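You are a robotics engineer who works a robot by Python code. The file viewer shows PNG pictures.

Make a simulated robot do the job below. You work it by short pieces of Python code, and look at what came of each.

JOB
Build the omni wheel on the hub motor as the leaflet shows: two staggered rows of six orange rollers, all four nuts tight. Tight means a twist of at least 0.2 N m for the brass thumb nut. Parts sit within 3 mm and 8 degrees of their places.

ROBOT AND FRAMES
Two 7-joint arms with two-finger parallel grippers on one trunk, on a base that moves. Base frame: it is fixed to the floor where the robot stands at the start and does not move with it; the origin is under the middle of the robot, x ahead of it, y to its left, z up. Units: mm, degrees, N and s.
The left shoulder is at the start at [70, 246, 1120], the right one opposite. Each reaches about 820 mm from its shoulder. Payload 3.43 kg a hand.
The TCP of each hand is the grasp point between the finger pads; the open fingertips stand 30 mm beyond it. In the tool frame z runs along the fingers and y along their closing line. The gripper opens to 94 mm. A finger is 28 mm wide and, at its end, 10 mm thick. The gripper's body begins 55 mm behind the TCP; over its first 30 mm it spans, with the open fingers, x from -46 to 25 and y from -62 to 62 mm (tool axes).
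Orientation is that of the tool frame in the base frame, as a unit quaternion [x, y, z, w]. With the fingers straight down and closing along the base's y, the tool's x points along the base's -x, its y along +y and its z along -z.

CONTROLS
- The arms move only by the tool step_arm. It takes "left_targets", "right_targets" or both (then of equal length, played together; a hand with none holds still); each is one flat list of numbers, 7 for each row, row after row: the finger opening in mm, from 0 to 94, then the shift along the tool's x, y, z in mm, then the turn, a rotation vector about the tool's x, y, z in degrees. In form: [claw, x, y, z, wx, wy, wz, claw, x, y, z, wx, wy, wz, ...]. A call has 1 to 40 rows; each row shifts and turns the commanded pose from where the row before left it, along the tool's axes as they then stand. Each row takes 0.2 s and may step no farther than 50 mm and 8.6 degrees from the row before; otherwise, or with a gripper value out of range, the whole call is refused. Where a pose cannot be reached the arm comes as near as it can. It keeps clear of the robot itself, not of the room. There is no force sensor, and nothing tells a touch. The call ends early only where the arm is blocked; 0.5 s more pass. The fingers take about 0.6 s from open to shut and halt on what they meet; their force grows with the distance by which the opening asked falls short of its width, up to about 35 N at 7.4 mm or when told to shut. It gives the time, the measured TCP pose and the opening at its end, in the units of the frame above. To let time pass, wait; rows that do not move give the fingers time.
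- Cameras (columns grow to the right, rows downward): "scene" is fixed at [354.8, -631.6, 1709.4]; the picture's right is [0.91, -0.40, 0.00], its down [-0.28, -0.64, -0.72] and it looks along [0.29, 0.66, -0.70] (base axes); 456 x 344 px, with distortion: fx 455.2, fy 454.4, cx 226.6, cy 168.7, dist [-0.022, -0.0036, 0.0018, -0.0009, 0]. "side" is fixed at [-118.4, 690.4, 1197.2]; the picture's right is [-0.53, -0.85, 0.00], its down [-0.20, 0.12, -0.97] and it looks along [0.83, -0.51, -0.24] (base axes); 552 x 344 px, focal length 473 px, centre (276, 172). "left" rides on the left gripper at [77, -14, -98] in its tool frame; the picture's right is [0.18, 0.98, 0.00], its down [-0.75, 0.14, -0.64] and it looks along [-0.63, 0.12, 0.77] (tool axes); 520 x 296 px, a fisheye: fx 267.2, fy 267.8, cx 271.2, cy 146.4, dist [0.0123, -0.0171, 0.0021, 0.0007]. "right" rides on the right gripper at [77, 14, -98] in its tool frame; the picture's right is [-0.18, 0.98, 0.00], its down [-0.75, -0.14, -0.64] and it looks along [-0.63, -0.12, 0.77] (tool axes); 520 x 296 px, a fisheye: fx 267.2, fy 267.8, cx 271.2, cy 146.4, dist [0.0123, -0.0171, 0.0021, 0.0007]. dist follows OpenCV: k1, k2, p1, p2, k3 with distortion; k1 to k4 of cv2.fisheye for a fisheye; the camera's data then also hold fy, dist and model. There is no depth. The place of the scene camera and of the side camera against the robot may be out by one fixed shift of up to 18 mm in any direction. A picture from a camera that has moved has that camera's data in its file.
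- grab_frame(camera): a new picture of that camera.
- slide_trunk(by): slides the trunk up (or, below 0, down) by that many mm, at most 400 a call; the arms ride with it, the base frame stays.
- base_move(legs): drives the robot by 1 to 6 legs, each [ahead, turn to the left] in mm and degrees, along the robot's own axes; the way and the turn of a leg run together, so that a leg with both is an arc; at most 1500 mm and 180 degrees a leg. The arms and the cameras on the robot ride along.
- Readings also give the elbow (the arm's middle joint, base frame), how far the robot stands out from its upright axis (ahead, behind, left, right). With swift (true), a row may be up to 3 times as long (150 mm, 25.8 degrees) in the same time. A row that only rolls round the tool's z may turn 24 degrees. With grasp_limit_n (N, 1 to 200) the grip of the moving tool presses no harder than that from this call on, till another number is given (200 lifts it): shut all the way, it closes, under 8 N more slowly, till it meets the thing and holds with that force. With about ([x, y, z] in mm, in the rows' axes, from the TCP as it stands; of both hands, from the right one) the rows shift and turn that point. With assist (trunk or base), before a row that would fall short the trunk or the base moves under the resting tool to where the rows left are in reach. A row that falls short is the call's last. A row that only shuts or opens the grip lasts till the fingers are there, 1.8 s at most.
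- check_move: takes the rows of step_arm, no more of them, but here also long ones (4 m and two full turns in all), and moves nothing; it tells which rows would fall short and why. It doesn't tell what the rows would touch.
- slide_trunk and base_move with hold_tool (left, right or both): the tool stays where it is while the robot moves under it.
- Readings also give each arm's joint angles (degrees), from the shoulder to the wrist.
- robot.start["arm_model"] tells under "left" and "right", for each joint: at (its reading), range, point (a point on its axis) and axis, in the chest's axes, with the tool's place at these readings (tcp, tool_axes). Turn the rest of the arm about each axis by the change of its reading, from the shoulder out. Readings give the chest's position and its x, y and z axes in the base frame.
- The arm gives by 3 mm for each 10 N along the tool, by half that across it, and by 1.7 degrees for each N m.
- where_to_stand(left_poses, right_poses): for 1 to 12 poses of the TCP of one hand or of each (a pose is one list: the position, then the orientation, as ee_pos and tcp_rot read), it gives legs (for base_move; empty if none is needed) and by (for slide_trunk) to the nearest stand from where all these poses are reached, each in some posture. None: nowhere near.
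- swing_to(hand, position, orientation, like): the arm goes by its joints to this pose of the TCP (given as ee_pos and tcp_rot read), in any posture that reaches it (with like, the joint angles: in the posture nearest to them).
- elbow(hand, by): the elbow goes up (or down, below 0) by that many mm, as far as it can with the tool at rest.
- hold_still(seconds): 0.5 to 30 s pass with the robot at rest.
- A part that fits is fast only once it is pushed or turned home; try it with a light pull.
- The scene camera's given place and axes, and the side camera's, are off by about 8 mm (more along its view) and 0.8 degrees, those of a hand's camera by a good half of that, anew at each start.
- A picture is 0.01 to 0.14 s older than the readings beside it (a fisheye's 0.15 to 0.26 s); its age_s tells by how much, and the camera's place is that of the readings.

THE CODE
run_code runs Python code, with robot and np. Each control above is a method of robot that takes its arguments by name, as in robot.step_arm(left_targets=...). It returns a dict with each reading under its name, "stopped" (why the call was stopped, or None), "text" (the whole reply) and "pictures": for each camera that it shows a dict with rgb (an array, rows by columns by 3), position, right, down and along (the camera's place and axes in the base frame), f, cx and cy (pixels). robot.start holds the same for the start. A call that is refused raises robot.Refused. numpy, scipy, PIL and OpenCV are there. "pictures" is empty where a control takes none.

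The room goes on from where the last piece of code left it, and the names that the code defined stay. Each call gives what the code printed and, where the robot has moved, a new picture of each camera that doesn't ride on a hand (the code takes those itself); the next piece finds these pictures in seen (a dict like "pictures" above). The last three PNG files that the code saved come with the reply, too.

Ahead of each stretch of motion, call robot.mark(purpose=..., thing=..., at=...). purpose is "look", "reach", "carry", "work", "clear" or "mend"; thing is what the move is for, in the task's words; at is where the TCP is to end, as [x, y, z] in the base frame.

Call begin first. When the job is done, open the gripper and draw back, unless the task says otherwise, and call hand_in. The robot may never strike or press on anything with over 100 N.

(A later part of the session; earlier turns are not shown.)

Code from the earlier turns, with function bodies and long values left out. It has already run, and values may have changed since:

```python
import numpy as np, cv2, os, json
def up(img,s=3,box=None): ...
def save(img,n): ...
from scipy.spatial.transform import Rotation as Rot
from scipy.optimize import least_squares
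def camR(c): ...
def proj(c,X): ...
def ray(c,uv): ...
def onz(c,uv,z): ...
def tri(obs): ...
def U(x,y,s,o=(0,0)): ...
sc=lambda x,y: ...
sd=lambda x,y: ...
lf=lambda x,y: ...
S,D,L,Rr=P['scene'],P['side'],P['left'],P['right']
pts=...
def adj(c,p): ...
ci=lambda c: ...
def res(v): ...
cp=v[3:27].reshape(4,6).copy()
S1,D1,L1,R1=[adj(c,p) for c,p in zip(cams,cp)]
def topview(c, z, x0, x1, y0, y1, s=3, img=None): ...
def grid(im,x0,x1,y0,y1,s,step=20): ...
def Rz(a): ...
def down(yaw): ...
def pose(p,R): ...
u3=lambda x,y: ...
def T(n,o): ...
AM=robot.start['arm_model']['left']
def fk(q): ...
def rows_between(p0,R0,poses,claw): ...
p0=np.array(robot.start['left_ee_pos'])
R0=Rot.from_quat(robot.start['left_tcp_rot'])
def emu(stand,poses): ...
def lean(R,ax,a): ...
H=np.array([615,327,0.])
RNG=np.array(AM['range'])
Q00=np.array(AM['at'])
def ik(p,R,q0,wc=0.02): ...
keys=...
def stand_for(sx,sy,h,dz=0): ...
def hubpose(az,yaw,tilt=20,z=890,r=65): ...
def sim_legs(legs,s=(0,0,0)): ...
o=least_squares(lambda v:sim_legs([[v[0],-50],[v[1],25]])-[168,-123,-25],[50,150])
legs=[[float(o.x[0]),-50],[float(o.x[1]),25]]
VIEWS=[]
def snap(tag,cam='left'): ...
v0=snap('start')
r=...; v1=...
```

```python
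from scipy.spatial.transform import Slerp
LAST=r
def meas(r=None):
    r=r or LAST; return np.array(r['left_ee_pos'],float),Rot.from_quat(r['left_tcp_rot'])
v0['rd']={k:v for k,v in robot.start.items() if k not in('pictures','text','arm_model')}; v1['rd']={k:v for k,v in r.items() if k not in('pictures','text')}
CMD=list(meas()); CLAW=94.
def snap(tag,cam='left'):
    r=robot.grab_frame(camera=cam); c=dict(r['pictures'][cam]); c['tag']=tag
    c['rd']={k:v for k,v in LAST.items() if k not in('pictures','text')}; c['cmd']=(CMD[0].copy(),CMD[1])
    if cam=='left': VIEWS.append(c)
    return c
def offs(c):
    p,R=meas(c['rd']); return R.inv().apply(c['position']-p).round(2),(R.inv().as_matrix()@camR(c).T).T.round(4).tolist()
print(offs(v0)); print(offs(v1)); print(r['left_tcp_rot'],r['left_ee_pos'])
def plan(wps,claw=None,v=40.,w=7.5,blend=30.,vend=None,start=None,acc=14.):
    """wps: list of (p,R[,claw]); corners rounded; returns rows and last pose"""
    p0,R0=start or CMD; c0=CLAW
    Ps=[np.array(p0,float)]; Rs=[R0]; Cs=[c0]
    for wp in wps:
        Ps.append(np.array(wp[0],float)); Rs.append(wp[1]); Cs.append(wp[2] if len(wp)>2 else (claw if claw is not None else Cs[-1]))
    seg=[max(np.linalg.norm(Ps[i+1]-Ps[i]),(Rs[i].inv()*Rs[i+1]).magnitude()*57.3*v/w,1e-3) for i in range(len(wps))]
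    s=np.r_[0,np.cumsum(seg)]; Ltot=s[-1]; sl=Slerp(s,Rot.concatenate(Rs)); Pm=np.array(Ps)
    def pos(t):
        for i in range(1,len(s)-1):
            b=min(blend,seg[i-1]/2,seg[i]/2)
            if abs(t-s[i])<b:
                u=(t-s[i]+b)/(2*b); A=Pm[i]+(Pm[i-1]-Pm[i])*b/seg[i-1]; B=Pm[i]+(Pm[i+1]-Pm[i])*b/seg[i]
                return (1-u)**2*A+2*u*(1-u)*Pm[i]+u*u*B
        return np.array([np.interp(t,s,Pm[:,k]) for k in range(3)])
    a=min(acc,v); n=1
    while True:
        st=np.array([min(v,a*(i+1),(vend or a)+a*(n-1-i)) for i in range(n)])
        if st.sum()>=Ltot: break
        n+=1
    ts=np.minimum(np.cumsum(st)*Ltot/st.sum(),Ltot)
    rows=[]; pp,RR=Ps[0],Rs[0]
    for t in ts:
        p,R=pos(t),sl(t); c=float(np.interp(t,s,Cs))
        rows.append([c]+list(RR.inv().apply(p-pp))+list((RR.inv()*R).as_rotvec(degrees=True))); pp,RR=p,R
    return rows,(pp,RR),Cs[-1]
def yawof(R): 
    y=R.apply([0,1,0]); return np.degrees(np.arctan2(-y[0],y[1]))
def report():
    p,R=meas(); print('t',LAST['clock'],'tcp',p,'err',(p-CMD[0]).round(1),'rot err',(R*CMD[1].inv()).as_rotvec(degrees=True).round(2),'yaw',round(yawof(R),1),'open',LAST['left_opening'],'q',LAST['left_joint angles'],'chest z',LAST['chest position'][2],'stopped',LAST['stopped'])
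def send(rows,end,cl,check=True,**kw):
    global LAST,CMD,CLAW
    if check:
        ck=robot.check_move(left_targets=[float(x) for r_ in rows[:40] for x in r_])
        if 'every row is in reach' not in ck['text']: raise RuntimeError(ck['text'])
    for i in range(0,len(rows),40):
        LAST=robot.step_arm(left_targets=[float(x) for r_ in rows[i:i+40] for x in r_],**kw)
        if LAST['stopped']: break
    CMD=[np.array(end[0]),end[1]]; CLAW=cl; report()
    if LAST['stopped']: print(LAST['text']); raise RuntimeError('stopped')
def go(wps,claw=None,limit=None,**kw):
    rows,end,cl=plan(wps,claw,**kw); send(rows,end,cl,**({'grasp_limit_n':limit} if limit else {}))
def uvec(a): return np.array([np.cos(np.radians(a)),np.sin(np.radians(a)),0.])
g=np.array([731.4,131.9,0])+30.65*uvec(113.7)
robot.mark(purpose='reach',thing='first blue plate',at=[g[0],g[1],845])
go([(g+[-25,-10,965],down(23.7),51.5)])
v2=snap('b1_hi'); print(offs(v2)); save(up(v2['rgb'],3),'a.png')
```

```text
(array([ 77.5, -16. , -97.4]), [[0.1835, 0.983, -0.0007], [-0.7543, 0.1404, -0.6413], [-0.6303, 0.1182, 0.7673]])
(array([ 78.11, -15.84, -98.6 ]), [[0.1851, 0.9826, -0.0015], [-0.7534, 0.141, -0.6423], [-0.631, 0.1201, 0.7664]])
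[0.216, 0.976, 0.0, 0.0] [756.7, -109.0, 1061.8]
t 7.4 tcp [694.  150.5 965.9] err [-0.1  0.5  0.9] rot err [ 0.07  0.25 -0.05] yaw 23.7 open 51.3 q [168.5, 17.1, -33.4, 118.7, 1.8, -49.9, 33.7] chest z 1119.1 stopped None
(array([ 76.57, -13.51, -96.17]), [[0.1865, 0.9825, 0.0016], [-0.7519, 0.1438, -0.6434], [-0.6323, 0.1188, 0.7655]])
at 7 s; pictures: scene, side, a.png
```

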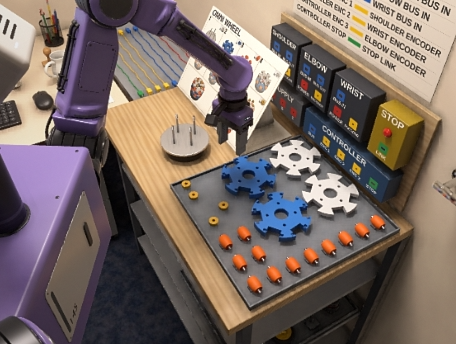

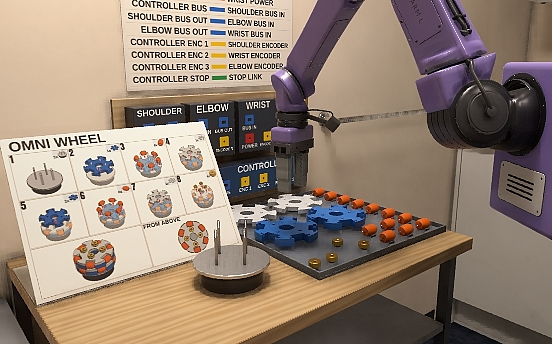

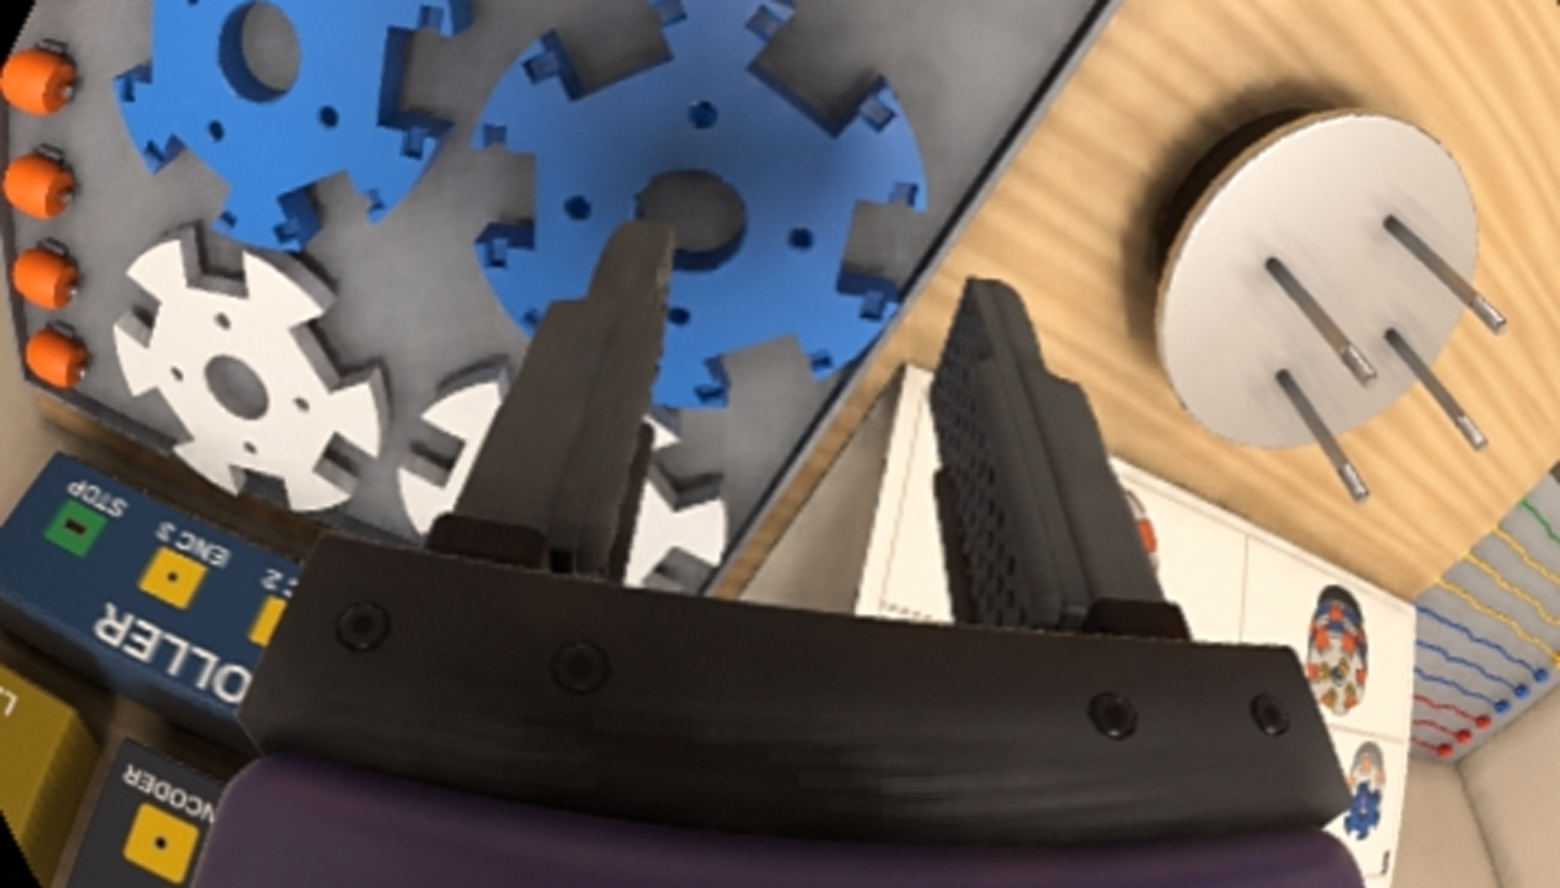

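```python
from scipy.ndimage import map_coordinates, gaussian_filter
PAR={}; PRI={}
def addp(n,v,sig=None,mean=None):
    PAR[n]=np.array(v,float).ravel(); 
    if sig is not None: PRI[n]=(np.array(PAR[n] if mean is None else mean,float).copy(),np.ones(len(PAR[n]))*np.array(sig,float))
def rodr(r):
    return cv2.Rodrigues(np.radians(np.array(r,float)))[0]
def camof(c,p=None):
    p=p or PAR; t=c['tag']; Rc=camR(c).T; pos=np.array(c['position'],float)
    if c.get('model')=='fisheye':
        he=p['he']; pos=pos+Rc@he[:3]; Rc=Rc@rodr(he[3:]); d=p.get('v_'+t,np.zeros(6))
    else: d=p['cam_scene' if c.get('model')=='radial' else 'cam_side']
    pos=pos+d[:3]; Rc=rodr(d[3:])@Rc
    o={k:c[k] for k in('f','fy','cx','cy','dist','model','rgb','tag') if k in c}
    o.update(position=pos,right=Rc[:,0],down=Rc[:,1],along=Rc[:,2]); return o
# models give points and tangents
def circ(c,r,n,a0=0,a1=360):
    a=np.radians(a0+(np.arange(n)+.5)*(a1-a0)/n); 
    return np.array(c)+r*np.stack([np.cos(a),np.sin(a),0*a],1),np.stack([-np.sin(a),np.cos(a),0*a],1)
def line(a,b,n):
    a=np.array(a,float); b=np.array(b,float); t=(np.arange(n)+.5)/n
    return a+t[:,None]*(b-a),np.tile((b-a)/np.linalg.norm(b-a),(n,1))
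def cat(l): return np.concatenate([x[0] for x in l]),np.concatenate([x[1] for x in l])
_pc={}
def plate_local(sh,blue):
    key=(tuple(sh),blue)
    if key in _pc: return _pc[key]
    Ro,Rn,wn,rb,Rh,rh=sh; l=[circ([0,0,0],rb,24)]
    for k in range(4): l.append(circ(Rh*uvec(90*k),rh,8))
    one=[circ([0,0,0],Ro,7,16,44),line([Rn,-14,0],[Rn,14,0],6)]
    for s in(-1,1): one.append(line([52,s*wn,0],[58 if blue else 71,s*wn,0],2 if blue else 5))
    X,Tn=cat(one)
    for k in range(6): M=rodr([0,0,60*k]); l.append((X@M.T,Tn@M.T))
    if len(_pc)>200: _pc.clear()
    _pc[key]=cat(l); return _pc[key]
def plate_model(name,kind):
    def f(p,cam):
        X,Tn=plate_local(p['sh_'+kind],kind=='b'); q=p[name]
        M=rodr([0,0,q[2]]); return X@M.T+[q[0],q[1],p['z_'+kind][0]],Tn@M.T
    return f
def studs_xy(p): 
    h=p['hub']; return [np.array([h[0],h[1],0])+p['sh_hub'][1]*uvec(h[2]+90*k) for k in range(4)]
def hub_model(zlo=4,flange=True):
    def f(p,cam):
        h=p['hub']; Rf,Rh,rs,Ls=p['sh_hub']; z=h[3]; l=[circ([h[0],h[1],z],Rf,48)] if flange else []
        for s in studs_xy(p):
            d=s-cam['position']; n=np.array([-d[1],d[0],0]); n/=np.linalg.norm(n)
            for sg in(-1,1): l.append(line(s+sg*rs*n+[0,0,z+zlo],s+sg*rs*n+[0,0,z+Ls-6],max(2,int((Ls-6-zlo)/6))))
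        return cat(l)
    return f
def nut_model(name):
    def f(p,cam):
        q=p[name]; s=p['sh_nut']; return circ([q[0],q[1],s[0]],s[1],10)
    return f
def boxpts(x,y,z): return np.array([[a,b,c] for a in x for b in y for c in z],float)
RC_T=np.array([[0.185,0.9827,0],[-0.7532,0.1418,-0.6423],[-0.6312,0.1188,0.7665]]); PC_T=np.array([77.2,-14.5,-97.6])
def toolcam(c=None,p=None):
    o=dict(c or VIEWS[0]); o.update(position=PC_T,right=RC_T[0],down=RC_T[1],along=RC_T[2],tag='none'); return camof(o,p)
def fmask(c,margin=5):
    m=np.zeros(c['rgb'].shape[:2],np.uint8)
    if c.get('model')!='fisheye': return m
    tc=toolcam(); h=c['rd']['left_opening']/2
    for s in(-1,1):
        for B in (boxpts([-14,0,14],[s*h,s*(h+10)],[30,20,5]),boxpts([-15,0,15],[s*h,s*(h+17)],[4,-20,-40,-56])):
            cv2.fillConvexPoly(m,cv2.convexHull(proj(tc,B).round().astype(np.int32)),1)
    cv2.fillPoly(m,[np.array([[60,296],[62,185],[105,174],[260,200],[440,210],[456,296]])],1)
    m[(c['rgb'].max(2)<6)]=1
    return cv2.dilate(m,np.ones((2*margin+1,2*margin+1),np.uint8))
def find_edges(c,model,W=3.,p=None,thr=6,keep=None):
    p=p or PAR; cam=camof(c,p); X,Tn=model(p,cam); uv=proj(cam,X); t=proj(cam,X+.2*Tn)-uv; t/=np.linalg.norm(t,axis=1,keepdims=True)+1e-12
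    n=np.stack([-t[:,1],t[:,0]],1); im=c['rgb'].astype(float); Hh,Ww=im.shape[:2]
    if 'mask' not in c: c['mask']=fmask(c)
    ok=(uv[:,0]>3)&(uv[:,0]<Ww-4)&(uv[:,1]>3)&(uv[:,1]<Hh-4)&(((X-cam['position'])@cam['along'])>0)
    ii=np.clip(uv.round().astype(int),0,[Ww-1,Hh-1]); ok&=c['mask'][ii[:,1],ii[:,0]]==0
    if keep is not None: ok&=keep(X,uv)
    s=np.arange(-W-1,W+1.01,.25); prof=0
    for a in(-.7,0,.7):
        G=uv[:,None]+s[None,:,None]*n[:,None]+a*t[:,None]
        prof=prof+np.stack([map_coordinates(im[...,k],[G[...,1],G[...,0]],order=3,mode='nearest') for k in range(3)],-1)/3
    g=np.linalg.norm(prof[:,4:]-prof[:,:-4],axis=2); sc_=s[2:-2]
    gw=g*np.exp(-.5*(sc_/W)**2); j=gw[:,1:-1].argmax(1)+1; a=np.arange(len(j))
    for _ in range(3):
        j=np.clip(j+(g[a,j+1]>g[a,j])-((g[a,j-1]>g[a,j])&(g[a,j+1]<=g[a,j])),1,len(sc_)-2)
    den=g[a,j-1]-2*g[a,j]+g[a,j+1]; d=sc_[j]+.25*np.clip(.5*(g[a,j-1]-g[a,j+1])/np.where(den<0,den,-1e9),-1,1)
    ok&=(g[a,j]>thr)&(np.abs(d)<W)
    return dict(c=c,model=model,idx=np.where(ok)[0],e=(uv+d[:,None]*n)[ok],n=n[ok])
def resid_block(b,p):
    cam=camof(b['c'],p)
    if 'model' in b:
        X,_=b['model'](p,cam); return ((proj(cam,X[b['idx']])-b['e'])*b['n']).sum(1)/b.get('sig',.4)
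    return (proj(cam,b['f'](p))-b['uv']).ravel()/b.get('sig',.4)
class Track(dict):
    def __init__(s,d): super().__init__(d); s.used=set()
    def __getitem__(s,k): s.used.add(k); return super().__getitem__(k)
    def get(s,k,d=None): s.used.add(k); return super().get(k,d)
COV={}
def solve(blocks,free,iters=4,cs=1.5,extra=None):
    free=[k for k in free if k in PAR]; off={}; n=0
    for k in free: off[k]=n; n+=len(PAR[k])
    for it in range(iters):
        A=np.eye(n)*1e-6; g=np.zeros(n); allr=[]
        for b in blocks:
            fn=b['res'] if 'res' in b else (lambda p,b=b:resid_block(b,p))
            tp=Track(PAR); r=fn(tp)
            if len(r)==0: continue
            ks=[k for k in free if k in tp.used]; cols=[]; J=[]
            for k in ks:
                for i in range(len(PAR[k])):
                    p=dict(PAR); p[k]=PAR[k].copy(); p[k][i]+=1e-3; J.append((fn(p)-r)/1e-3); cols.append(off[k]+i)
            if 'res' not in b: allr.append(r*b.get('sig',.4))
            if not cols: continue
            J=np.array(J).T; w=np.ones(len(r)) if 'res' in b else 1/(1+(r/cs)**2)
            A[np.ix_(cols,cols)]+=J.T@(J*w[:,None]); g[cols]+=J.T@(w*r)
        for k in free:
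            if k in PRI:
                m,s=PRI[k]; ii=np.arange(len(m))+off[k]; A[ii,ii]+=1/s**2; g[ii]+=(PAR[k]-m)/s**2
        dx=-np.linalg.solve(A,g)
        for k in free: PAR[k]=PAR[k]+dx[off[k]:off[k]+len(PAR[k])]
    C=np.sqrt(np.diag(np.linalg.inv(A)))
    for k in free: COV[k]=C[off[k]:off[k]+len(PAR[k])]
    allr=np.concatenate(allr); return len(allr),np.median(np.abs(allr))*1.48
def show(*ks):
    for k in ks: print(k,PAR[k].round(2),'+-',COV.get(k,np.zeros(1)).round(2))
def overlay(c,models,s=3,box=None,blocks=None):
    im=up(c['rgb'],s,box).copy(); cam=camof(c); o=np.array(box[:2]) if box else 0
    for m in models:
        X=m(PAR,cam)[0] if callable(m) else m
        for u in (proj(cam,X)-o+.5)*s-.5:
            if np.abs(u).max()<1e4: cv2.circle(im,tuple((u*16).round().astype(int)),20,(0,255,0),-1,cv2.LINE_AA,4)
    return im
S['tag']='scene0'; D['tag']='side0'
addp('he',np.zeros(6),[3,3,3,.5,.5,.5]); addp('cam_scene',cp[0],[12,12,12,.8,.8,.8],np.zeros(6)); addp('cam_side',cp[1],[12,12,12,.8,.8,.8],np.zeros(6))
VS=[.6,.6,.6,.1,.1,.1]
for c in VIEWS: addp('v_'+c['tag'],np.zeros(6),VS)
addp('b1',[731.4,131.9,-66.3]); addp('b2',[750.5,-26.4,-15]); addp('w1',[886,150.1,-33.2]); addp('w2',[904,-8.2,19.5])
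addp('z_b',[833.6]); addp('z_w',[827.7]); addp('sh_b',[75,50,17,18,36,3.7],3); addp('sh_w',[75,50,17,18,36,3.7],3)
addp('hub',[615.6,327.1,14.2,844]); addp('sh_hub',[73,36,3,67],3)
addp('sh_nut',[822.4,3.3],3)
for k,xy in dict(n1=[566.7,173.6],n2=[572.1,127.6],n3=[631.3,64.4],n4=[589.2,26.5]).items(): addp(k,xy)
def pl_pt(name,r,a): return lambda p:(np.array([p[name][0],p[name][1],p['z_'+name[0]][0]])+r*uvec(p[name][2]+a))[None]
def stud_pt(k,top): return lambda p:(studs_xy(p)[k]+[0,0,p['hub'][3]+(p['sh_hub'][3] if top else 0)])[None]
def nut_pt(n): return lambda p:np.array([[p[n][0],p[n][1],p['sh_nut'][0]]])
PB=[]
mp={'nut1':nut_pt('n1'),'nut2':nut_pt('n2'),'nut3':nut_pt('n3'),'nut4':nut_pt('n4'),'b1':pl_pt('b1',0,0),'b2':pl_pt('b2',0,0),'w1':pl_pt('w1',0,0),'w2':pl_pt('w2',0,0)}
for i,k in enumerate(['far','left','near','right']): mp['stud_%s_base'%k]=stud_pt(i,0); mp['stud_%s_top'%k]=stud_pt(i,1)
for k,f in mp.items():
    for c,uv in pts[k]:
        if c is Rr: continue
        PB.append(dict(c=v0 if c is L else c,f=f,uv=uv,sig=.6))
for c,f,xy in [(v1,pl_pt('b2',0,0),(1020,17)),(v1,pl_pt('w1',0,0),(1361,240)),(v1,pl_pt('b2',36,0),(1012,100)),(v1,pl_pt('w2',36,180),(1066,264)),(v1,pl_pt('w2',36,90),(1155,288)),
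 (v2,pl_pt('b1',36,0),(578,207)),(v2,pl_pt('b1',36,180),(800,238)),(v2,pl_pt('b1',36,270),(703,114)),(v2,pl_pt('w2',0,0),(237,387)),(v2,pl_pt('b2',0,0),(259,50)),
 (v2,stud_pt(3,0),(1272,264)),(v2,stud_pt(2,0),(1390,222)),(v2,stud_pt(1,0),(1391,335)),(v2,stud_pt(0,0),(1283,375)),
 (v2,stud_pt(3,1),(1368,374)),(v2,stud_pt(2,1),(1499,324)),(v2,stud_pt(1,1),(1481,443)),(v2,stud_pt(0,1),(1361,493))]:
    PB.append(dict(c=c,f=f,uv=u3(*xy),sig=.6))
print(solve(PB,list(PAR),6)); show(*PAR)
MB={k:plate_model(k,k[0]) for k in('b1','b2','w1','w2')}; MH=hub_model()
save(overlay(v2,list(MB.values())+[MH]),'a.png'); save(overlay(v1,list(MB.values())+[MH]),'b.png')
```

```text
(126, np.float64(0.2412857314302977))
he [ 3.11  1.24  0.48 -0.28  0.14 -0.24] +- [1.82 2.07 2.01 0.24 0.2  0.17]
cam_scene [-11.04 -15.88   2.1   -0.36  -0.15   1.45] +- [7.45 5.99 7.58 0.35 0.35 0.28]
cam_side [-0.27  1.55 -2.46 -0.41 -0.5   0.13] +- [4.99 4.01 4.84 0.25 0.3  0.26]
v_start [ 0.18  0.21 -0.16  0.04 -0.04  0.02] +- [0.58 0.57 0.56 0.09 0.09 0.09]
v_afterbase [ 0.02 -0.07 -0.12 -0.02  0.01 -0.02] +- [0.59 0.59 0.59 0.1  0.1  0.1 ]
v_b1_hi [-0.17 -0.11  0.3  -0.02  0.01  0.  ] +- [0.58 0.58 0.54 0.09 0.09 0.09]
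b1 [737.02 137.62 -65.99] +- [1.89 1.88 0.63]
b2 [754.78 -20.6  -14.45] +- [1.93 1.8  1.63]
w1 [890.62 157.05 -33.2 ] +- [   2.55    2.35 1000.  ]
w2 [910.59  -1.47  18.15] +- [2.43 2.13 1.41]
z_b [833.02] +- [2.38]
z_w [827.7] +- [2.65]
sh_b [75.  50.  17.  18.  36.   3.7] +- [3. 3. 3. 3. 3. 3.]
sh_w [75.  50.  17.  18.  36.   3.7] +- [3. 3. 3. 3. 3. 3.]
hub [619.7  333.8   14.42 842.63] +- [1.9  1.73 0.36 2.31]
sh_hub [73.   36.01  3.   66.06] +- [3.   0.23 3.   0.51]
sh_nut [822.    3.3] +- [2.18 3.  ]
n1 [570.42 179.4 ] +- [1.9  1.78]
n2 [575.6  133.52] +- [1.88 1.82]
n3 [634.99  70.43] +- [1.96 1.97]
n4 [593.01  32.31] +- [1.9  1.95]
at 7 s; pictures: a.png, b.png
```

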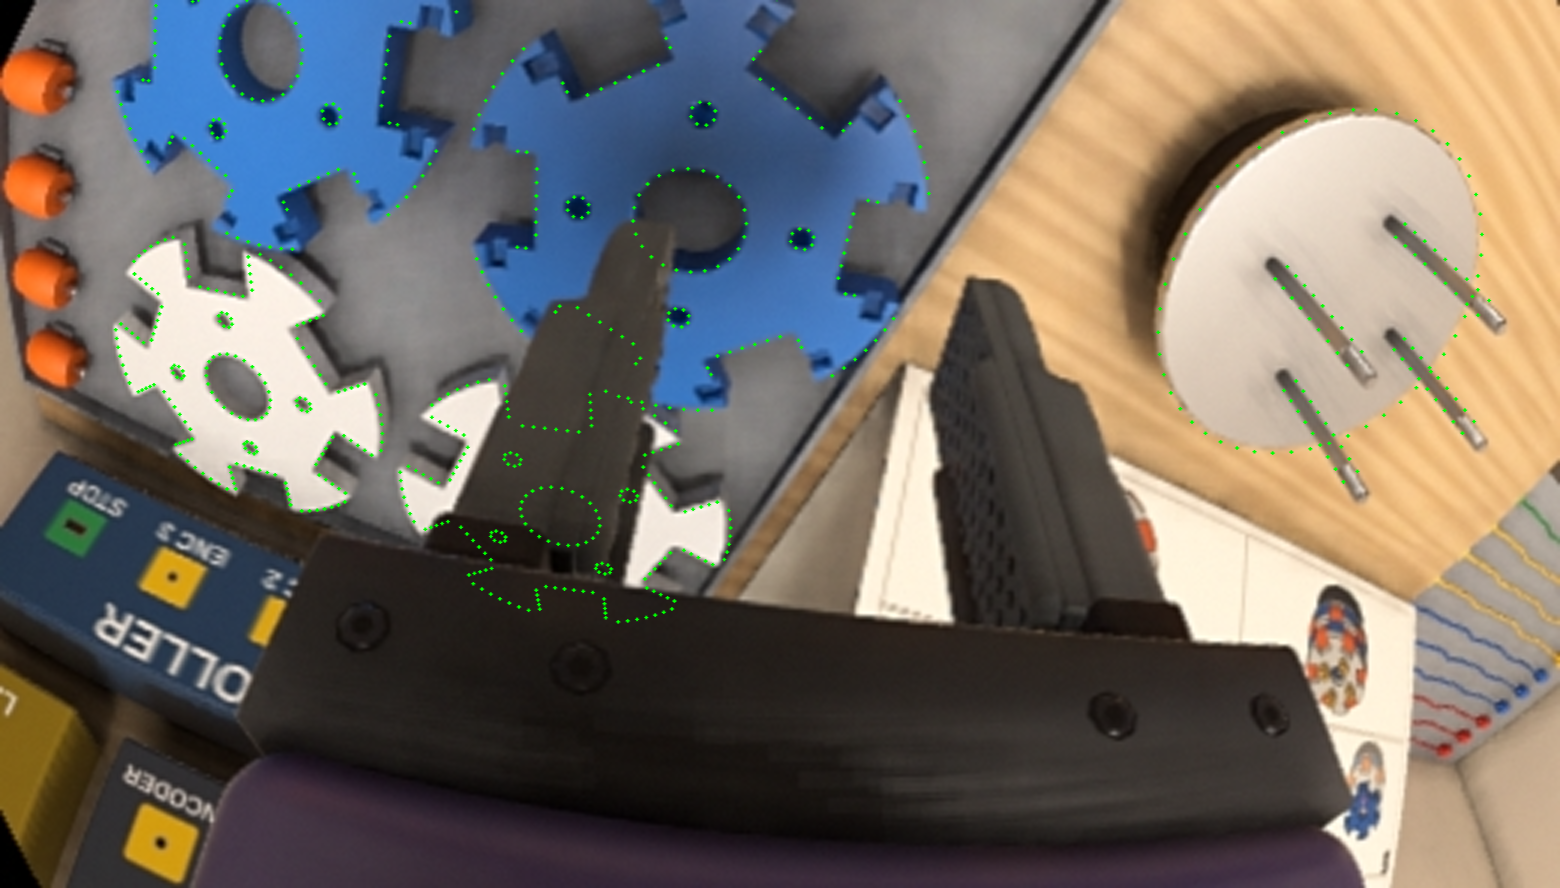

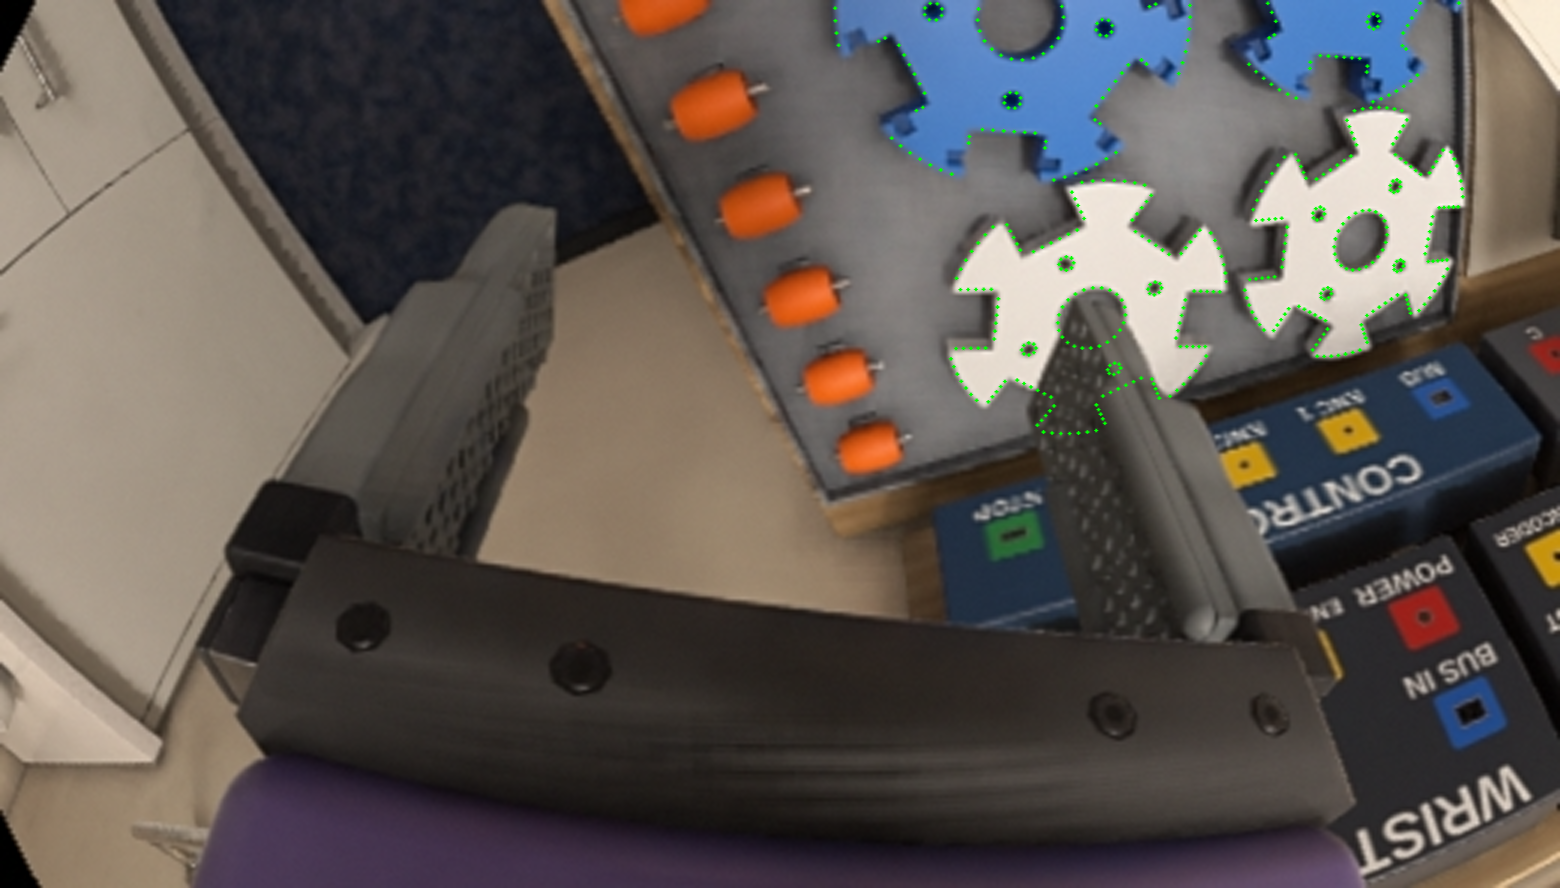

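```python
PAR['sh_hub'][0]=70
def edges_all(W):
    B=[]
    for c in [v0,v1,v2,S,D]:
        for k,m in MB.items():
            if c is D: continue
            B.append(find_edges(c,m,W))
        if c is not v1: B.append(find_edges(c,MH,W))
    return B
for W in(2.5,1.5):
    EB=edges_all(W); print(solve(PB+EB,list(PAR),3))
show(*PAR)
def finger_lines(c):
    h=c['rd']['left_opening']/2; l=[]
    for s in(-1,1):
        for x in(-14,14): l+= [line([x,s*h,30],[x,s*h,-40],35),line([x,s*(h+10),30],[x,s*(h+10),10],10),line([x,s*h,30],[x,s*(h+10),30],6)]
        l+=[line([-14,s*h,30],[14,s*h,30],14)]
    return cat(l)[0]
def ovtool(c,X,s,box):
    im=up(c['rgb'],s,box).copy(); im=(255*(im/255.)**.7).astype(np.uint8)
    for u in (proj(toolcam(),X)-box[:2]+.5)*s-.5: cv2.circle(im,tuple((u*16).round().astype(int)),20,(0,255,0),-1,cv2.LINE_AA,4)
    return im
save(ovtool(v2,finger_lines(v2),7,(170,60,390,200)),'a.png')
save(ovtool(v1,finger_lines(v1),6,(120,55,410,200)),'b.png')
save(up(v2['rgb'],10,(150,0,320,140)),'c.png')
```

```text
(2315, np.float64(0.1869842091147904))
(2318, np.float64(0.18329901469314022))
he [ 3.83  0.26  0.05 -0.54  0.06 -0.19] +- [1.16 1.65 1.75 0.08 0.11 0.12]
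cam_scene [ -9.14 -18.66   4.08  -0.31  -0.11   1.53] +- [2.34 2.11 3.06 0.07 0.07 0.15]
cam_side [ 3.06  2.27  1.46 -0.15 -0.38 -0.05] +- [2.96 2.72 3.14 0.12 0.14 0.18]
v_start [ 0.06  0.31  0.31  0.06 -0.04  0.07] +- [0.56 0.56 0.47 0.07 0.07 0.06]
v_afterbase [ 0.08 -0.09 -1.09 -0.09  0.01 -0.02] +- [0.58 0.58 0.46 0.07 0.08 0.07]
v_b1_hi [-0.13 -0.18  0.79  0.01  0.06 -0.04] +- [0.57 0.57 0.43 0.07 0.07 0.06]
b1 [736.92 137.85 -66.08] +- [1.31 1.34 0.16]
b2 [755.49 -20.92 -15.09] +- [1.29 1.35 0.17]
w1 [891.72 156.22 -32.12] +- [1.54 1.58 0.16]
w2 [911.04  -2.27  18.94] +- [1.53 1.59 0.15]
z_b [833.48] +- [2.14]
z_w [828.75] +- [2.16]
sh_b [74.46 50.1  17.   18.05 35.77  3.62] +- [0.17 0.12 0.07 0.08 0.11 0.06]
sh_w [74.56 50.22 16.81 17.72 35.93  3.16] +- [0.19 0.14 0.06 0.11 0.14 0.08]
hub [620.04 334.48  14.47 842.73] +- [1.4  1.34 0.16 2.13]
sh_hub [70.85 35.9   2.77 66.86] +- [0.18 0.1  0.04 0.36]
sh_nut [821.93   3.3 ] +- [2.13 3.  ]
n1 [571.03 180.04] +- [1.4  1.37]
n2 [576.17 134.08] +- [1.38 1.38]
n3 [635.71  70.72] +- [1.46 1.48]
n4 [593.56  32.66] +- [1.39 1.46]
at 7 s; pictures: a.png, b.png, c.png
```

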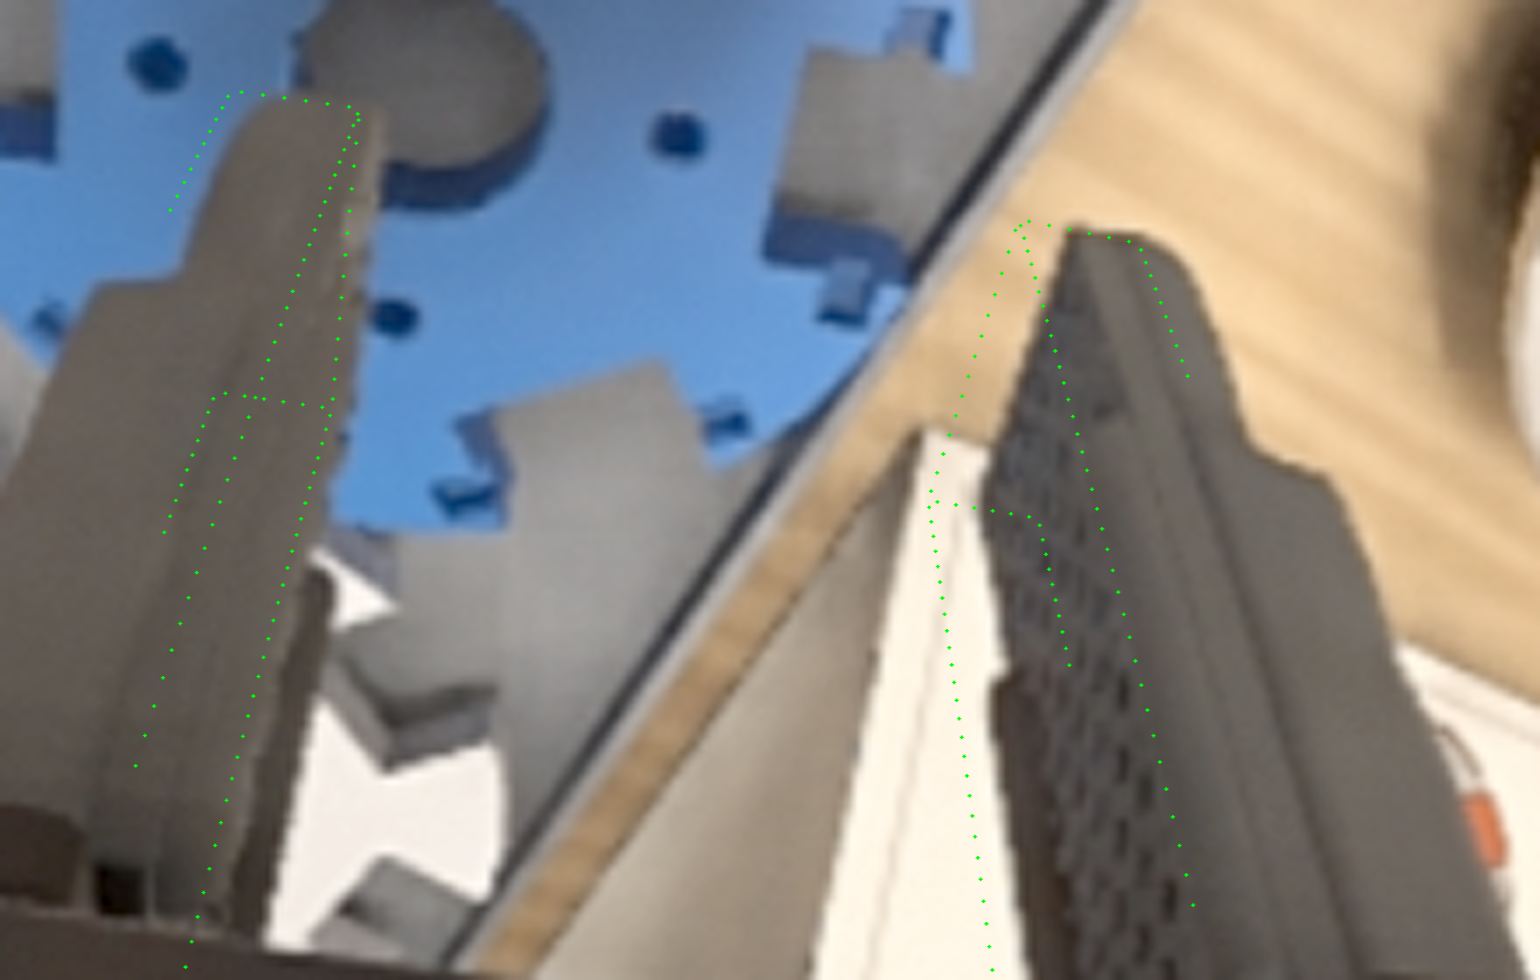

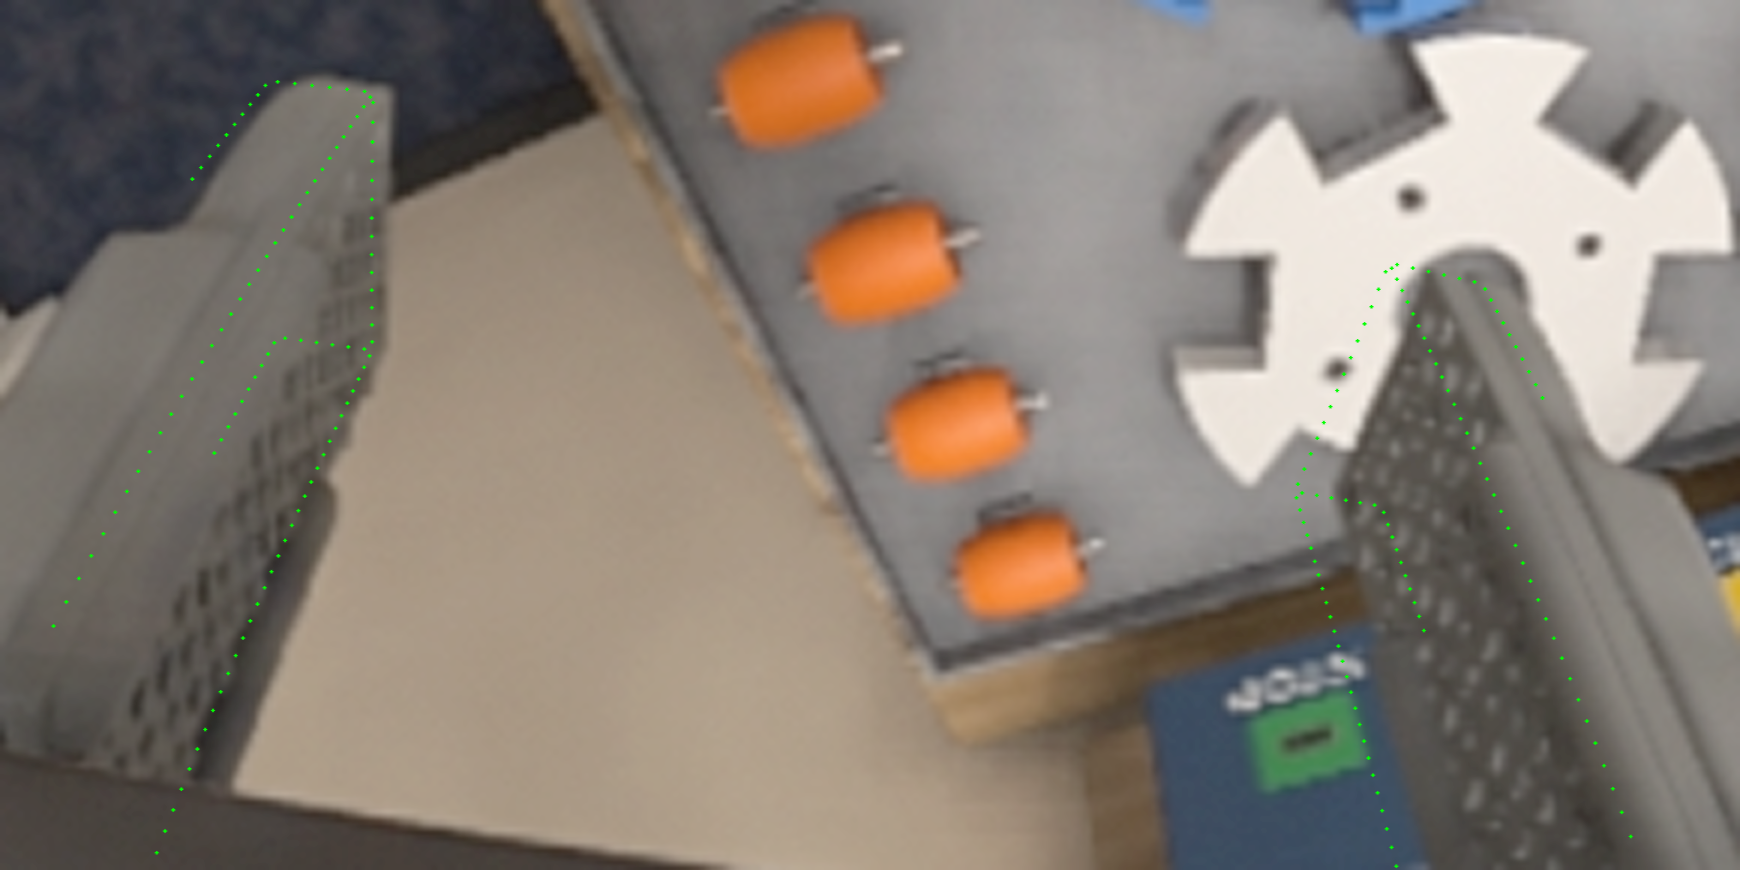

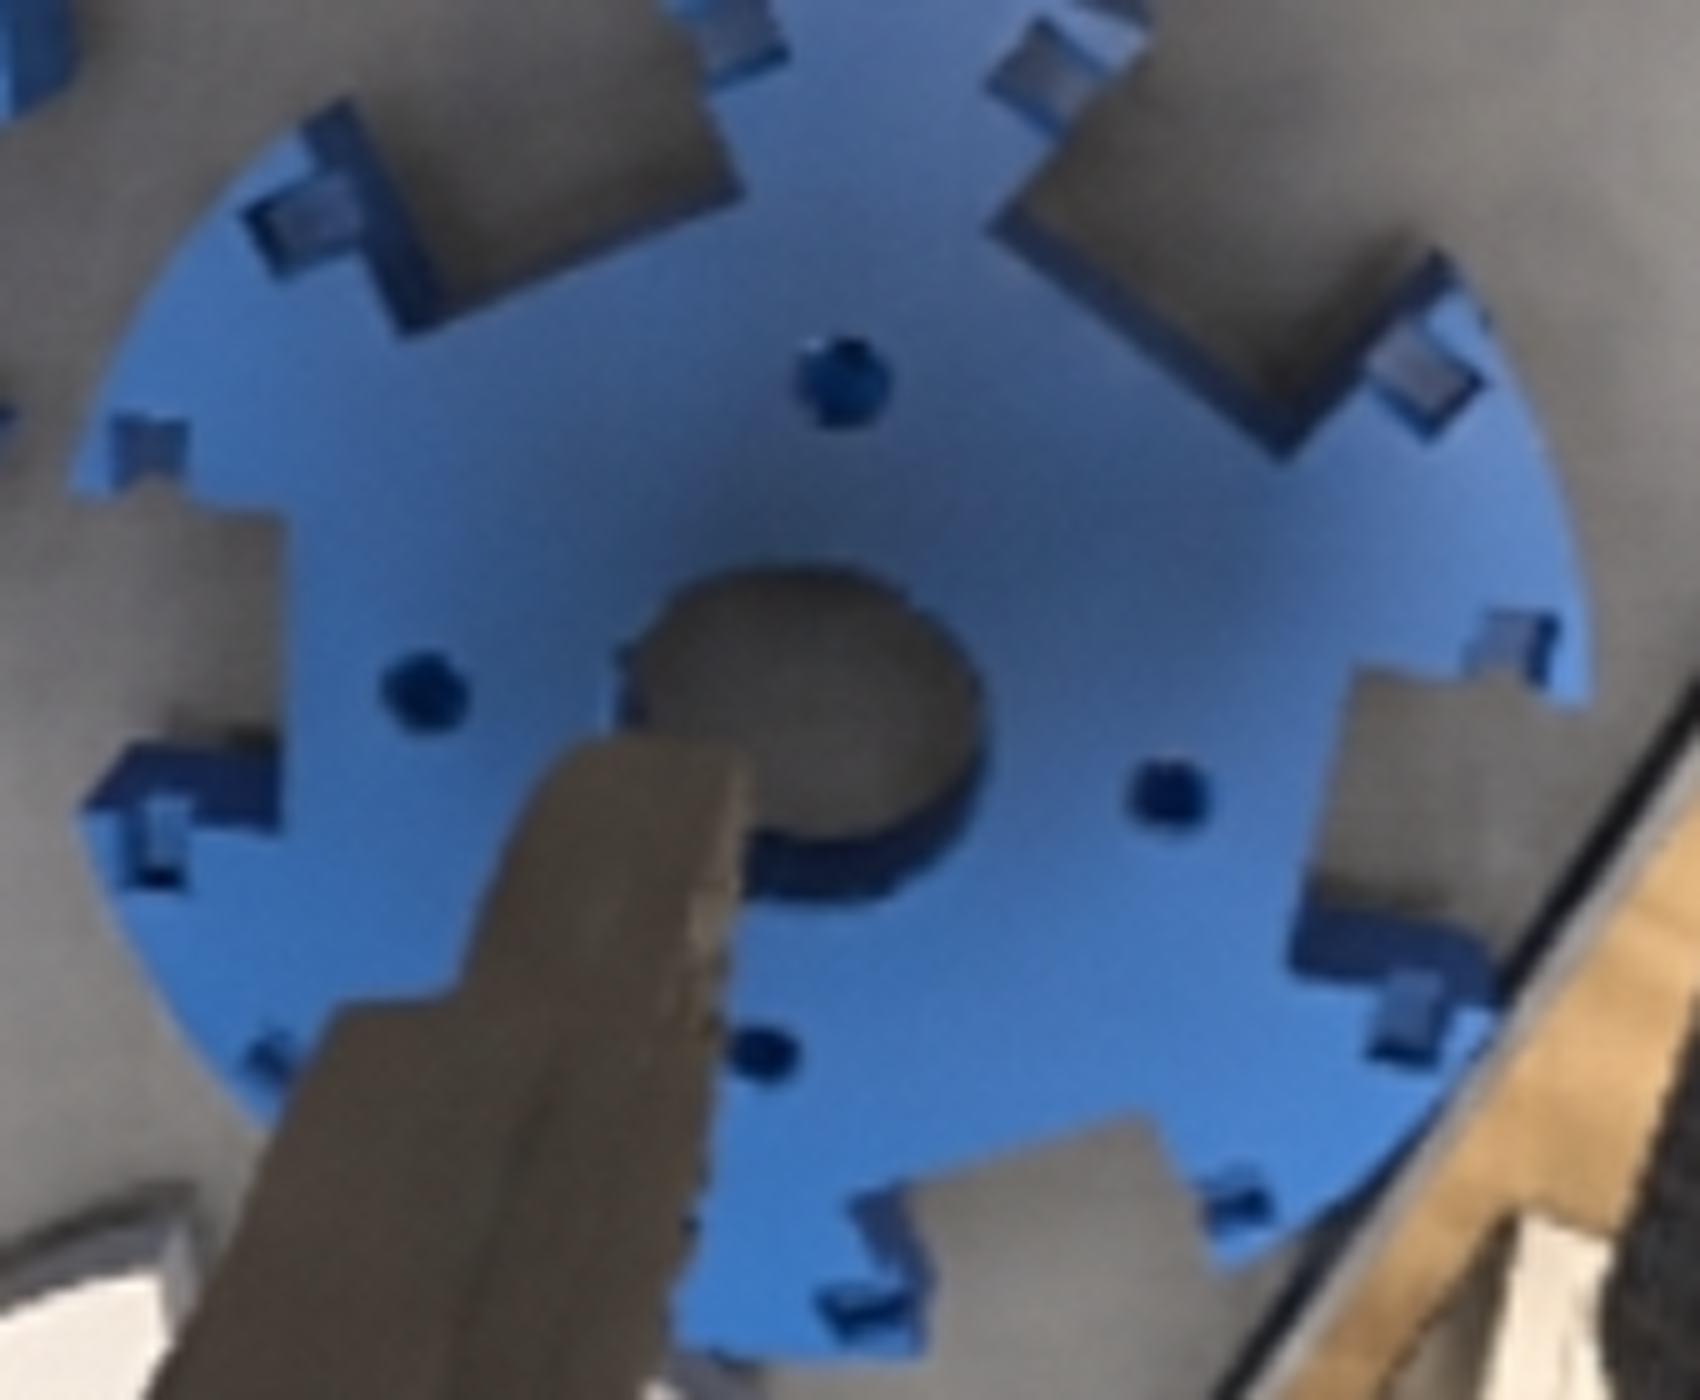

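```python
PC_T=np.array([77.0,-14.4,-97.7])
U_,_,V_=np.linalg.svd(RC_T); RC_T=U_@V_
def astool(c):
    o=dict(c); o.update(position=PC_T,right=RC_T[0],down=RC_T[1],along=RC_T[2],tag='none'); o['mask']=np.zeros(c['rgb'].shape[:2],np.uint8); return o
addp('v_none',np.zeros(6),[.3,.3,.3,.05,.05,.05]); addp('fing',[0,14,30],[1.5,.5,.5]); addp('screws',[25,-66,27,48],[2,4,10,10])
def ftip(c,s,xs): 
    h=c['rd']['left_opening']/2
    return lambda p:np.array([[xs*p['fing'][1],s*(h+p['fing'][0]),p['fing'][2]]])
t1,t2,t0=astool(v1),astool(v2),astool(v0)
FB=[dict(c=t2,f=ftip(v2,-1,1),uv=U(385,108,7,(170,60)),sig=.6),dict(c=t2,f=ftip(v2,1,1),uv=U(1067,232,7,(170,60)),sig=.6),dict(c=t2,f=ftip(v2,1,-1),uv=U(982,500,7,(170,60)),sig=1.5),
dict(c=t1,f=ftip(v1,-1,1),uv=U(393,90,6,(120,55)),sig=.6),dict(c=t1,f=ftip(v1,-1,-1),uv=U(388,345,6,(120,55)),sig=2),dict(c=t1,f=ftip(v1,1,-1),uv=U(1340,500,6,(120,55)),sig=1.5),dict(c=t0,f=ftip(v0,1,1),uv=u3(1076,299),sig=.8)]
for (i,s),xy in zip([(3,-1),(2,-1),(2,1),(3,1)],[(362,626),(580,667),(1113,716),(1270,714)]):
    FB.append(dict(c=t1,f=(lambda p,i=i,s=s:np.array([[p['screws'][0],s*p['screws'][i],p['screws'][1]]])),uv=u3(*xy),sig=.5))
print(solve(PB+EB+FB,list(PAR),4)); show('he','v_none','fing','screws','b1','hub','z_b')
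def fing_model(c):
    h0=c['rd']['left_opening']/2
    def f(p,cam):
        g,hw,zt=p['fing']; h=h0+g; l=[]
        for s in(-1,1): l+=[line([-hw+2,s*h,zt],[hw-2,s*h,zt],10),line([hw,s*(h+1.5),zt],[hw,s*(h+5),zt],3),line([-hw,s*h,zt-2],[-hw,s*h,zt-22],6)]
        return cat(l)
    return f
FE=[find_edges(t,fing_model(t),1.5) for t in(t0,t1,t2)]
print(solve(PB+EB+FB+FE,list(PAR),4)); show(*PAR)
for b in FB: print(resid_block(b,PAR).round(1)*b['sig'])
save(overlay(t2,[fing_model(t2)],7,(170,60,390,200)),'a.png'); save(overlay(t0,[fing_model(t0)],6,(120,55,410,200)),'b.png')
```

```text
(2340, np.float64(0.1847147267095621))
he [ 1.09 -0.32  0.61 -0.57 -0.02 -0.1 ] +- [0.38 0.58 1.27 0.08 0.09 0.09]
v_none [-0.04 -0.18  0.01  0.01 -0.   -0.  ] +- [0.29 0.29 0.3  0.05 0.05 0.05]
fing [ 0.95 13.86 29.95] +- [0.36 0.29 0.49]
screws [ 25.63 -65.43  21.42  39.08] +- [0.84 1.05 0.39 0.69]
b1 [737.59 134.97 -66.21] +- [0.88 0.57 0.13]
hub [621.17 331.83  14.34 842.03] +- [0.91 0.74 0.13 1.41]
z_b [832.83] +- [1.43]
(2452, np.float64(0.18637290224159203))
he [ 1.02 -0.15  1.4  -0.58  0.03 -0.11] +- [0.35 0.48 0.58 0.08 0.07 0.06]
cam_scene [ -9.65 -20.73   2.97  -0.31  -0.12   1.43] +- [1.8  1.92 2.23 0.07 0.07 0.09]
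cam_side [ 5.02  1.05  0.76 -0.14 -0.36 -0.13] +- [2.61 2.33 2.51 0.12 0.14 0.14]
v_start [ 0.22  0.57  0.36  0.05 -0.04  0.07] +- [0.5  0.51 0.47 0.06 0.07 0.06]
v_afterbase [ 0.73  0.15 -1.18 -0.1  -0.02 -0.04] +- [0.5  0.52 0.45 0.07 0.07 0.06]
v_b1_hi [-0.94 -0.67  0.88 -0.04  0.07 -0.06] +- [0.43 0.42 0.42 0.06 0.07 0.06]
b1 [738.24 135.18 -66.18] +- [0.65 0.53 0.11]
b2 [756.51 -23.64 -15.2 ] +- [0.69 0.57 0.12]
w1 [893.14 153.31 -32.2 ] +- [0.92 0.64 0.11]
w2 [912.16  -5.26  18.84] +- [0.96 0.65 0.1 ]
z_b [832.25] +- [0.97]
z_w [827.54] +- [1.01]
sh_b [74.47 50.11 17.01 18.04 35.77  3.62] +- [0.17 0.12 0.07 0.08 0.11 0.06]
sh_w [74.59 50.24 16.81 17.72 35.95  3.16] +- [0.18 0.13 0.06 0.11 0.14 0.08]
hub [621.67 332.04  14.37 841.51] +- [0.63 0.71 0.11 0.96]
sh_hub [70.88 35.91  2.77 66.84] +- [0.17 0.1  0.04 0.36]
sh_nut [820.76   3.3 ] +- [1.13 3.  ]
n1 [572.33 177.65] +- [0.91 0.87]
n2 [577.4  131.68] +- [0.92 0.9 ]
n3 [636.84  68.23] +- [1.02 0.99]
n4 [594.6   30.26] +- [0.96 1.02]
v_none [-0.08 -0.18  0.03 -0.01 -0.   -0.01] +- [0.29 0.29 0.3  0.05 0.05 0.05]
fing [ 0.75 13.83 29.92] +- [0.1  0.07 0.48]
screws [ 25.48 -65.26  21.21  38.69] +- [0.55 0.63 0.24 0.42]
[-0.12 -0.6 ]
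[ 0.12 -1.62]
[-1.2 -0. ]
[-0.42 -0.3 ]
[-0.   0.2]
[-1.2 -1.5]
[-0.4  -0.72]
[ 0. -0.]
[-0.05  0.15]
[-0.05 -0.3 ]
[0.05 0.15]
at 7 s; pictures: a.png, b.png
```

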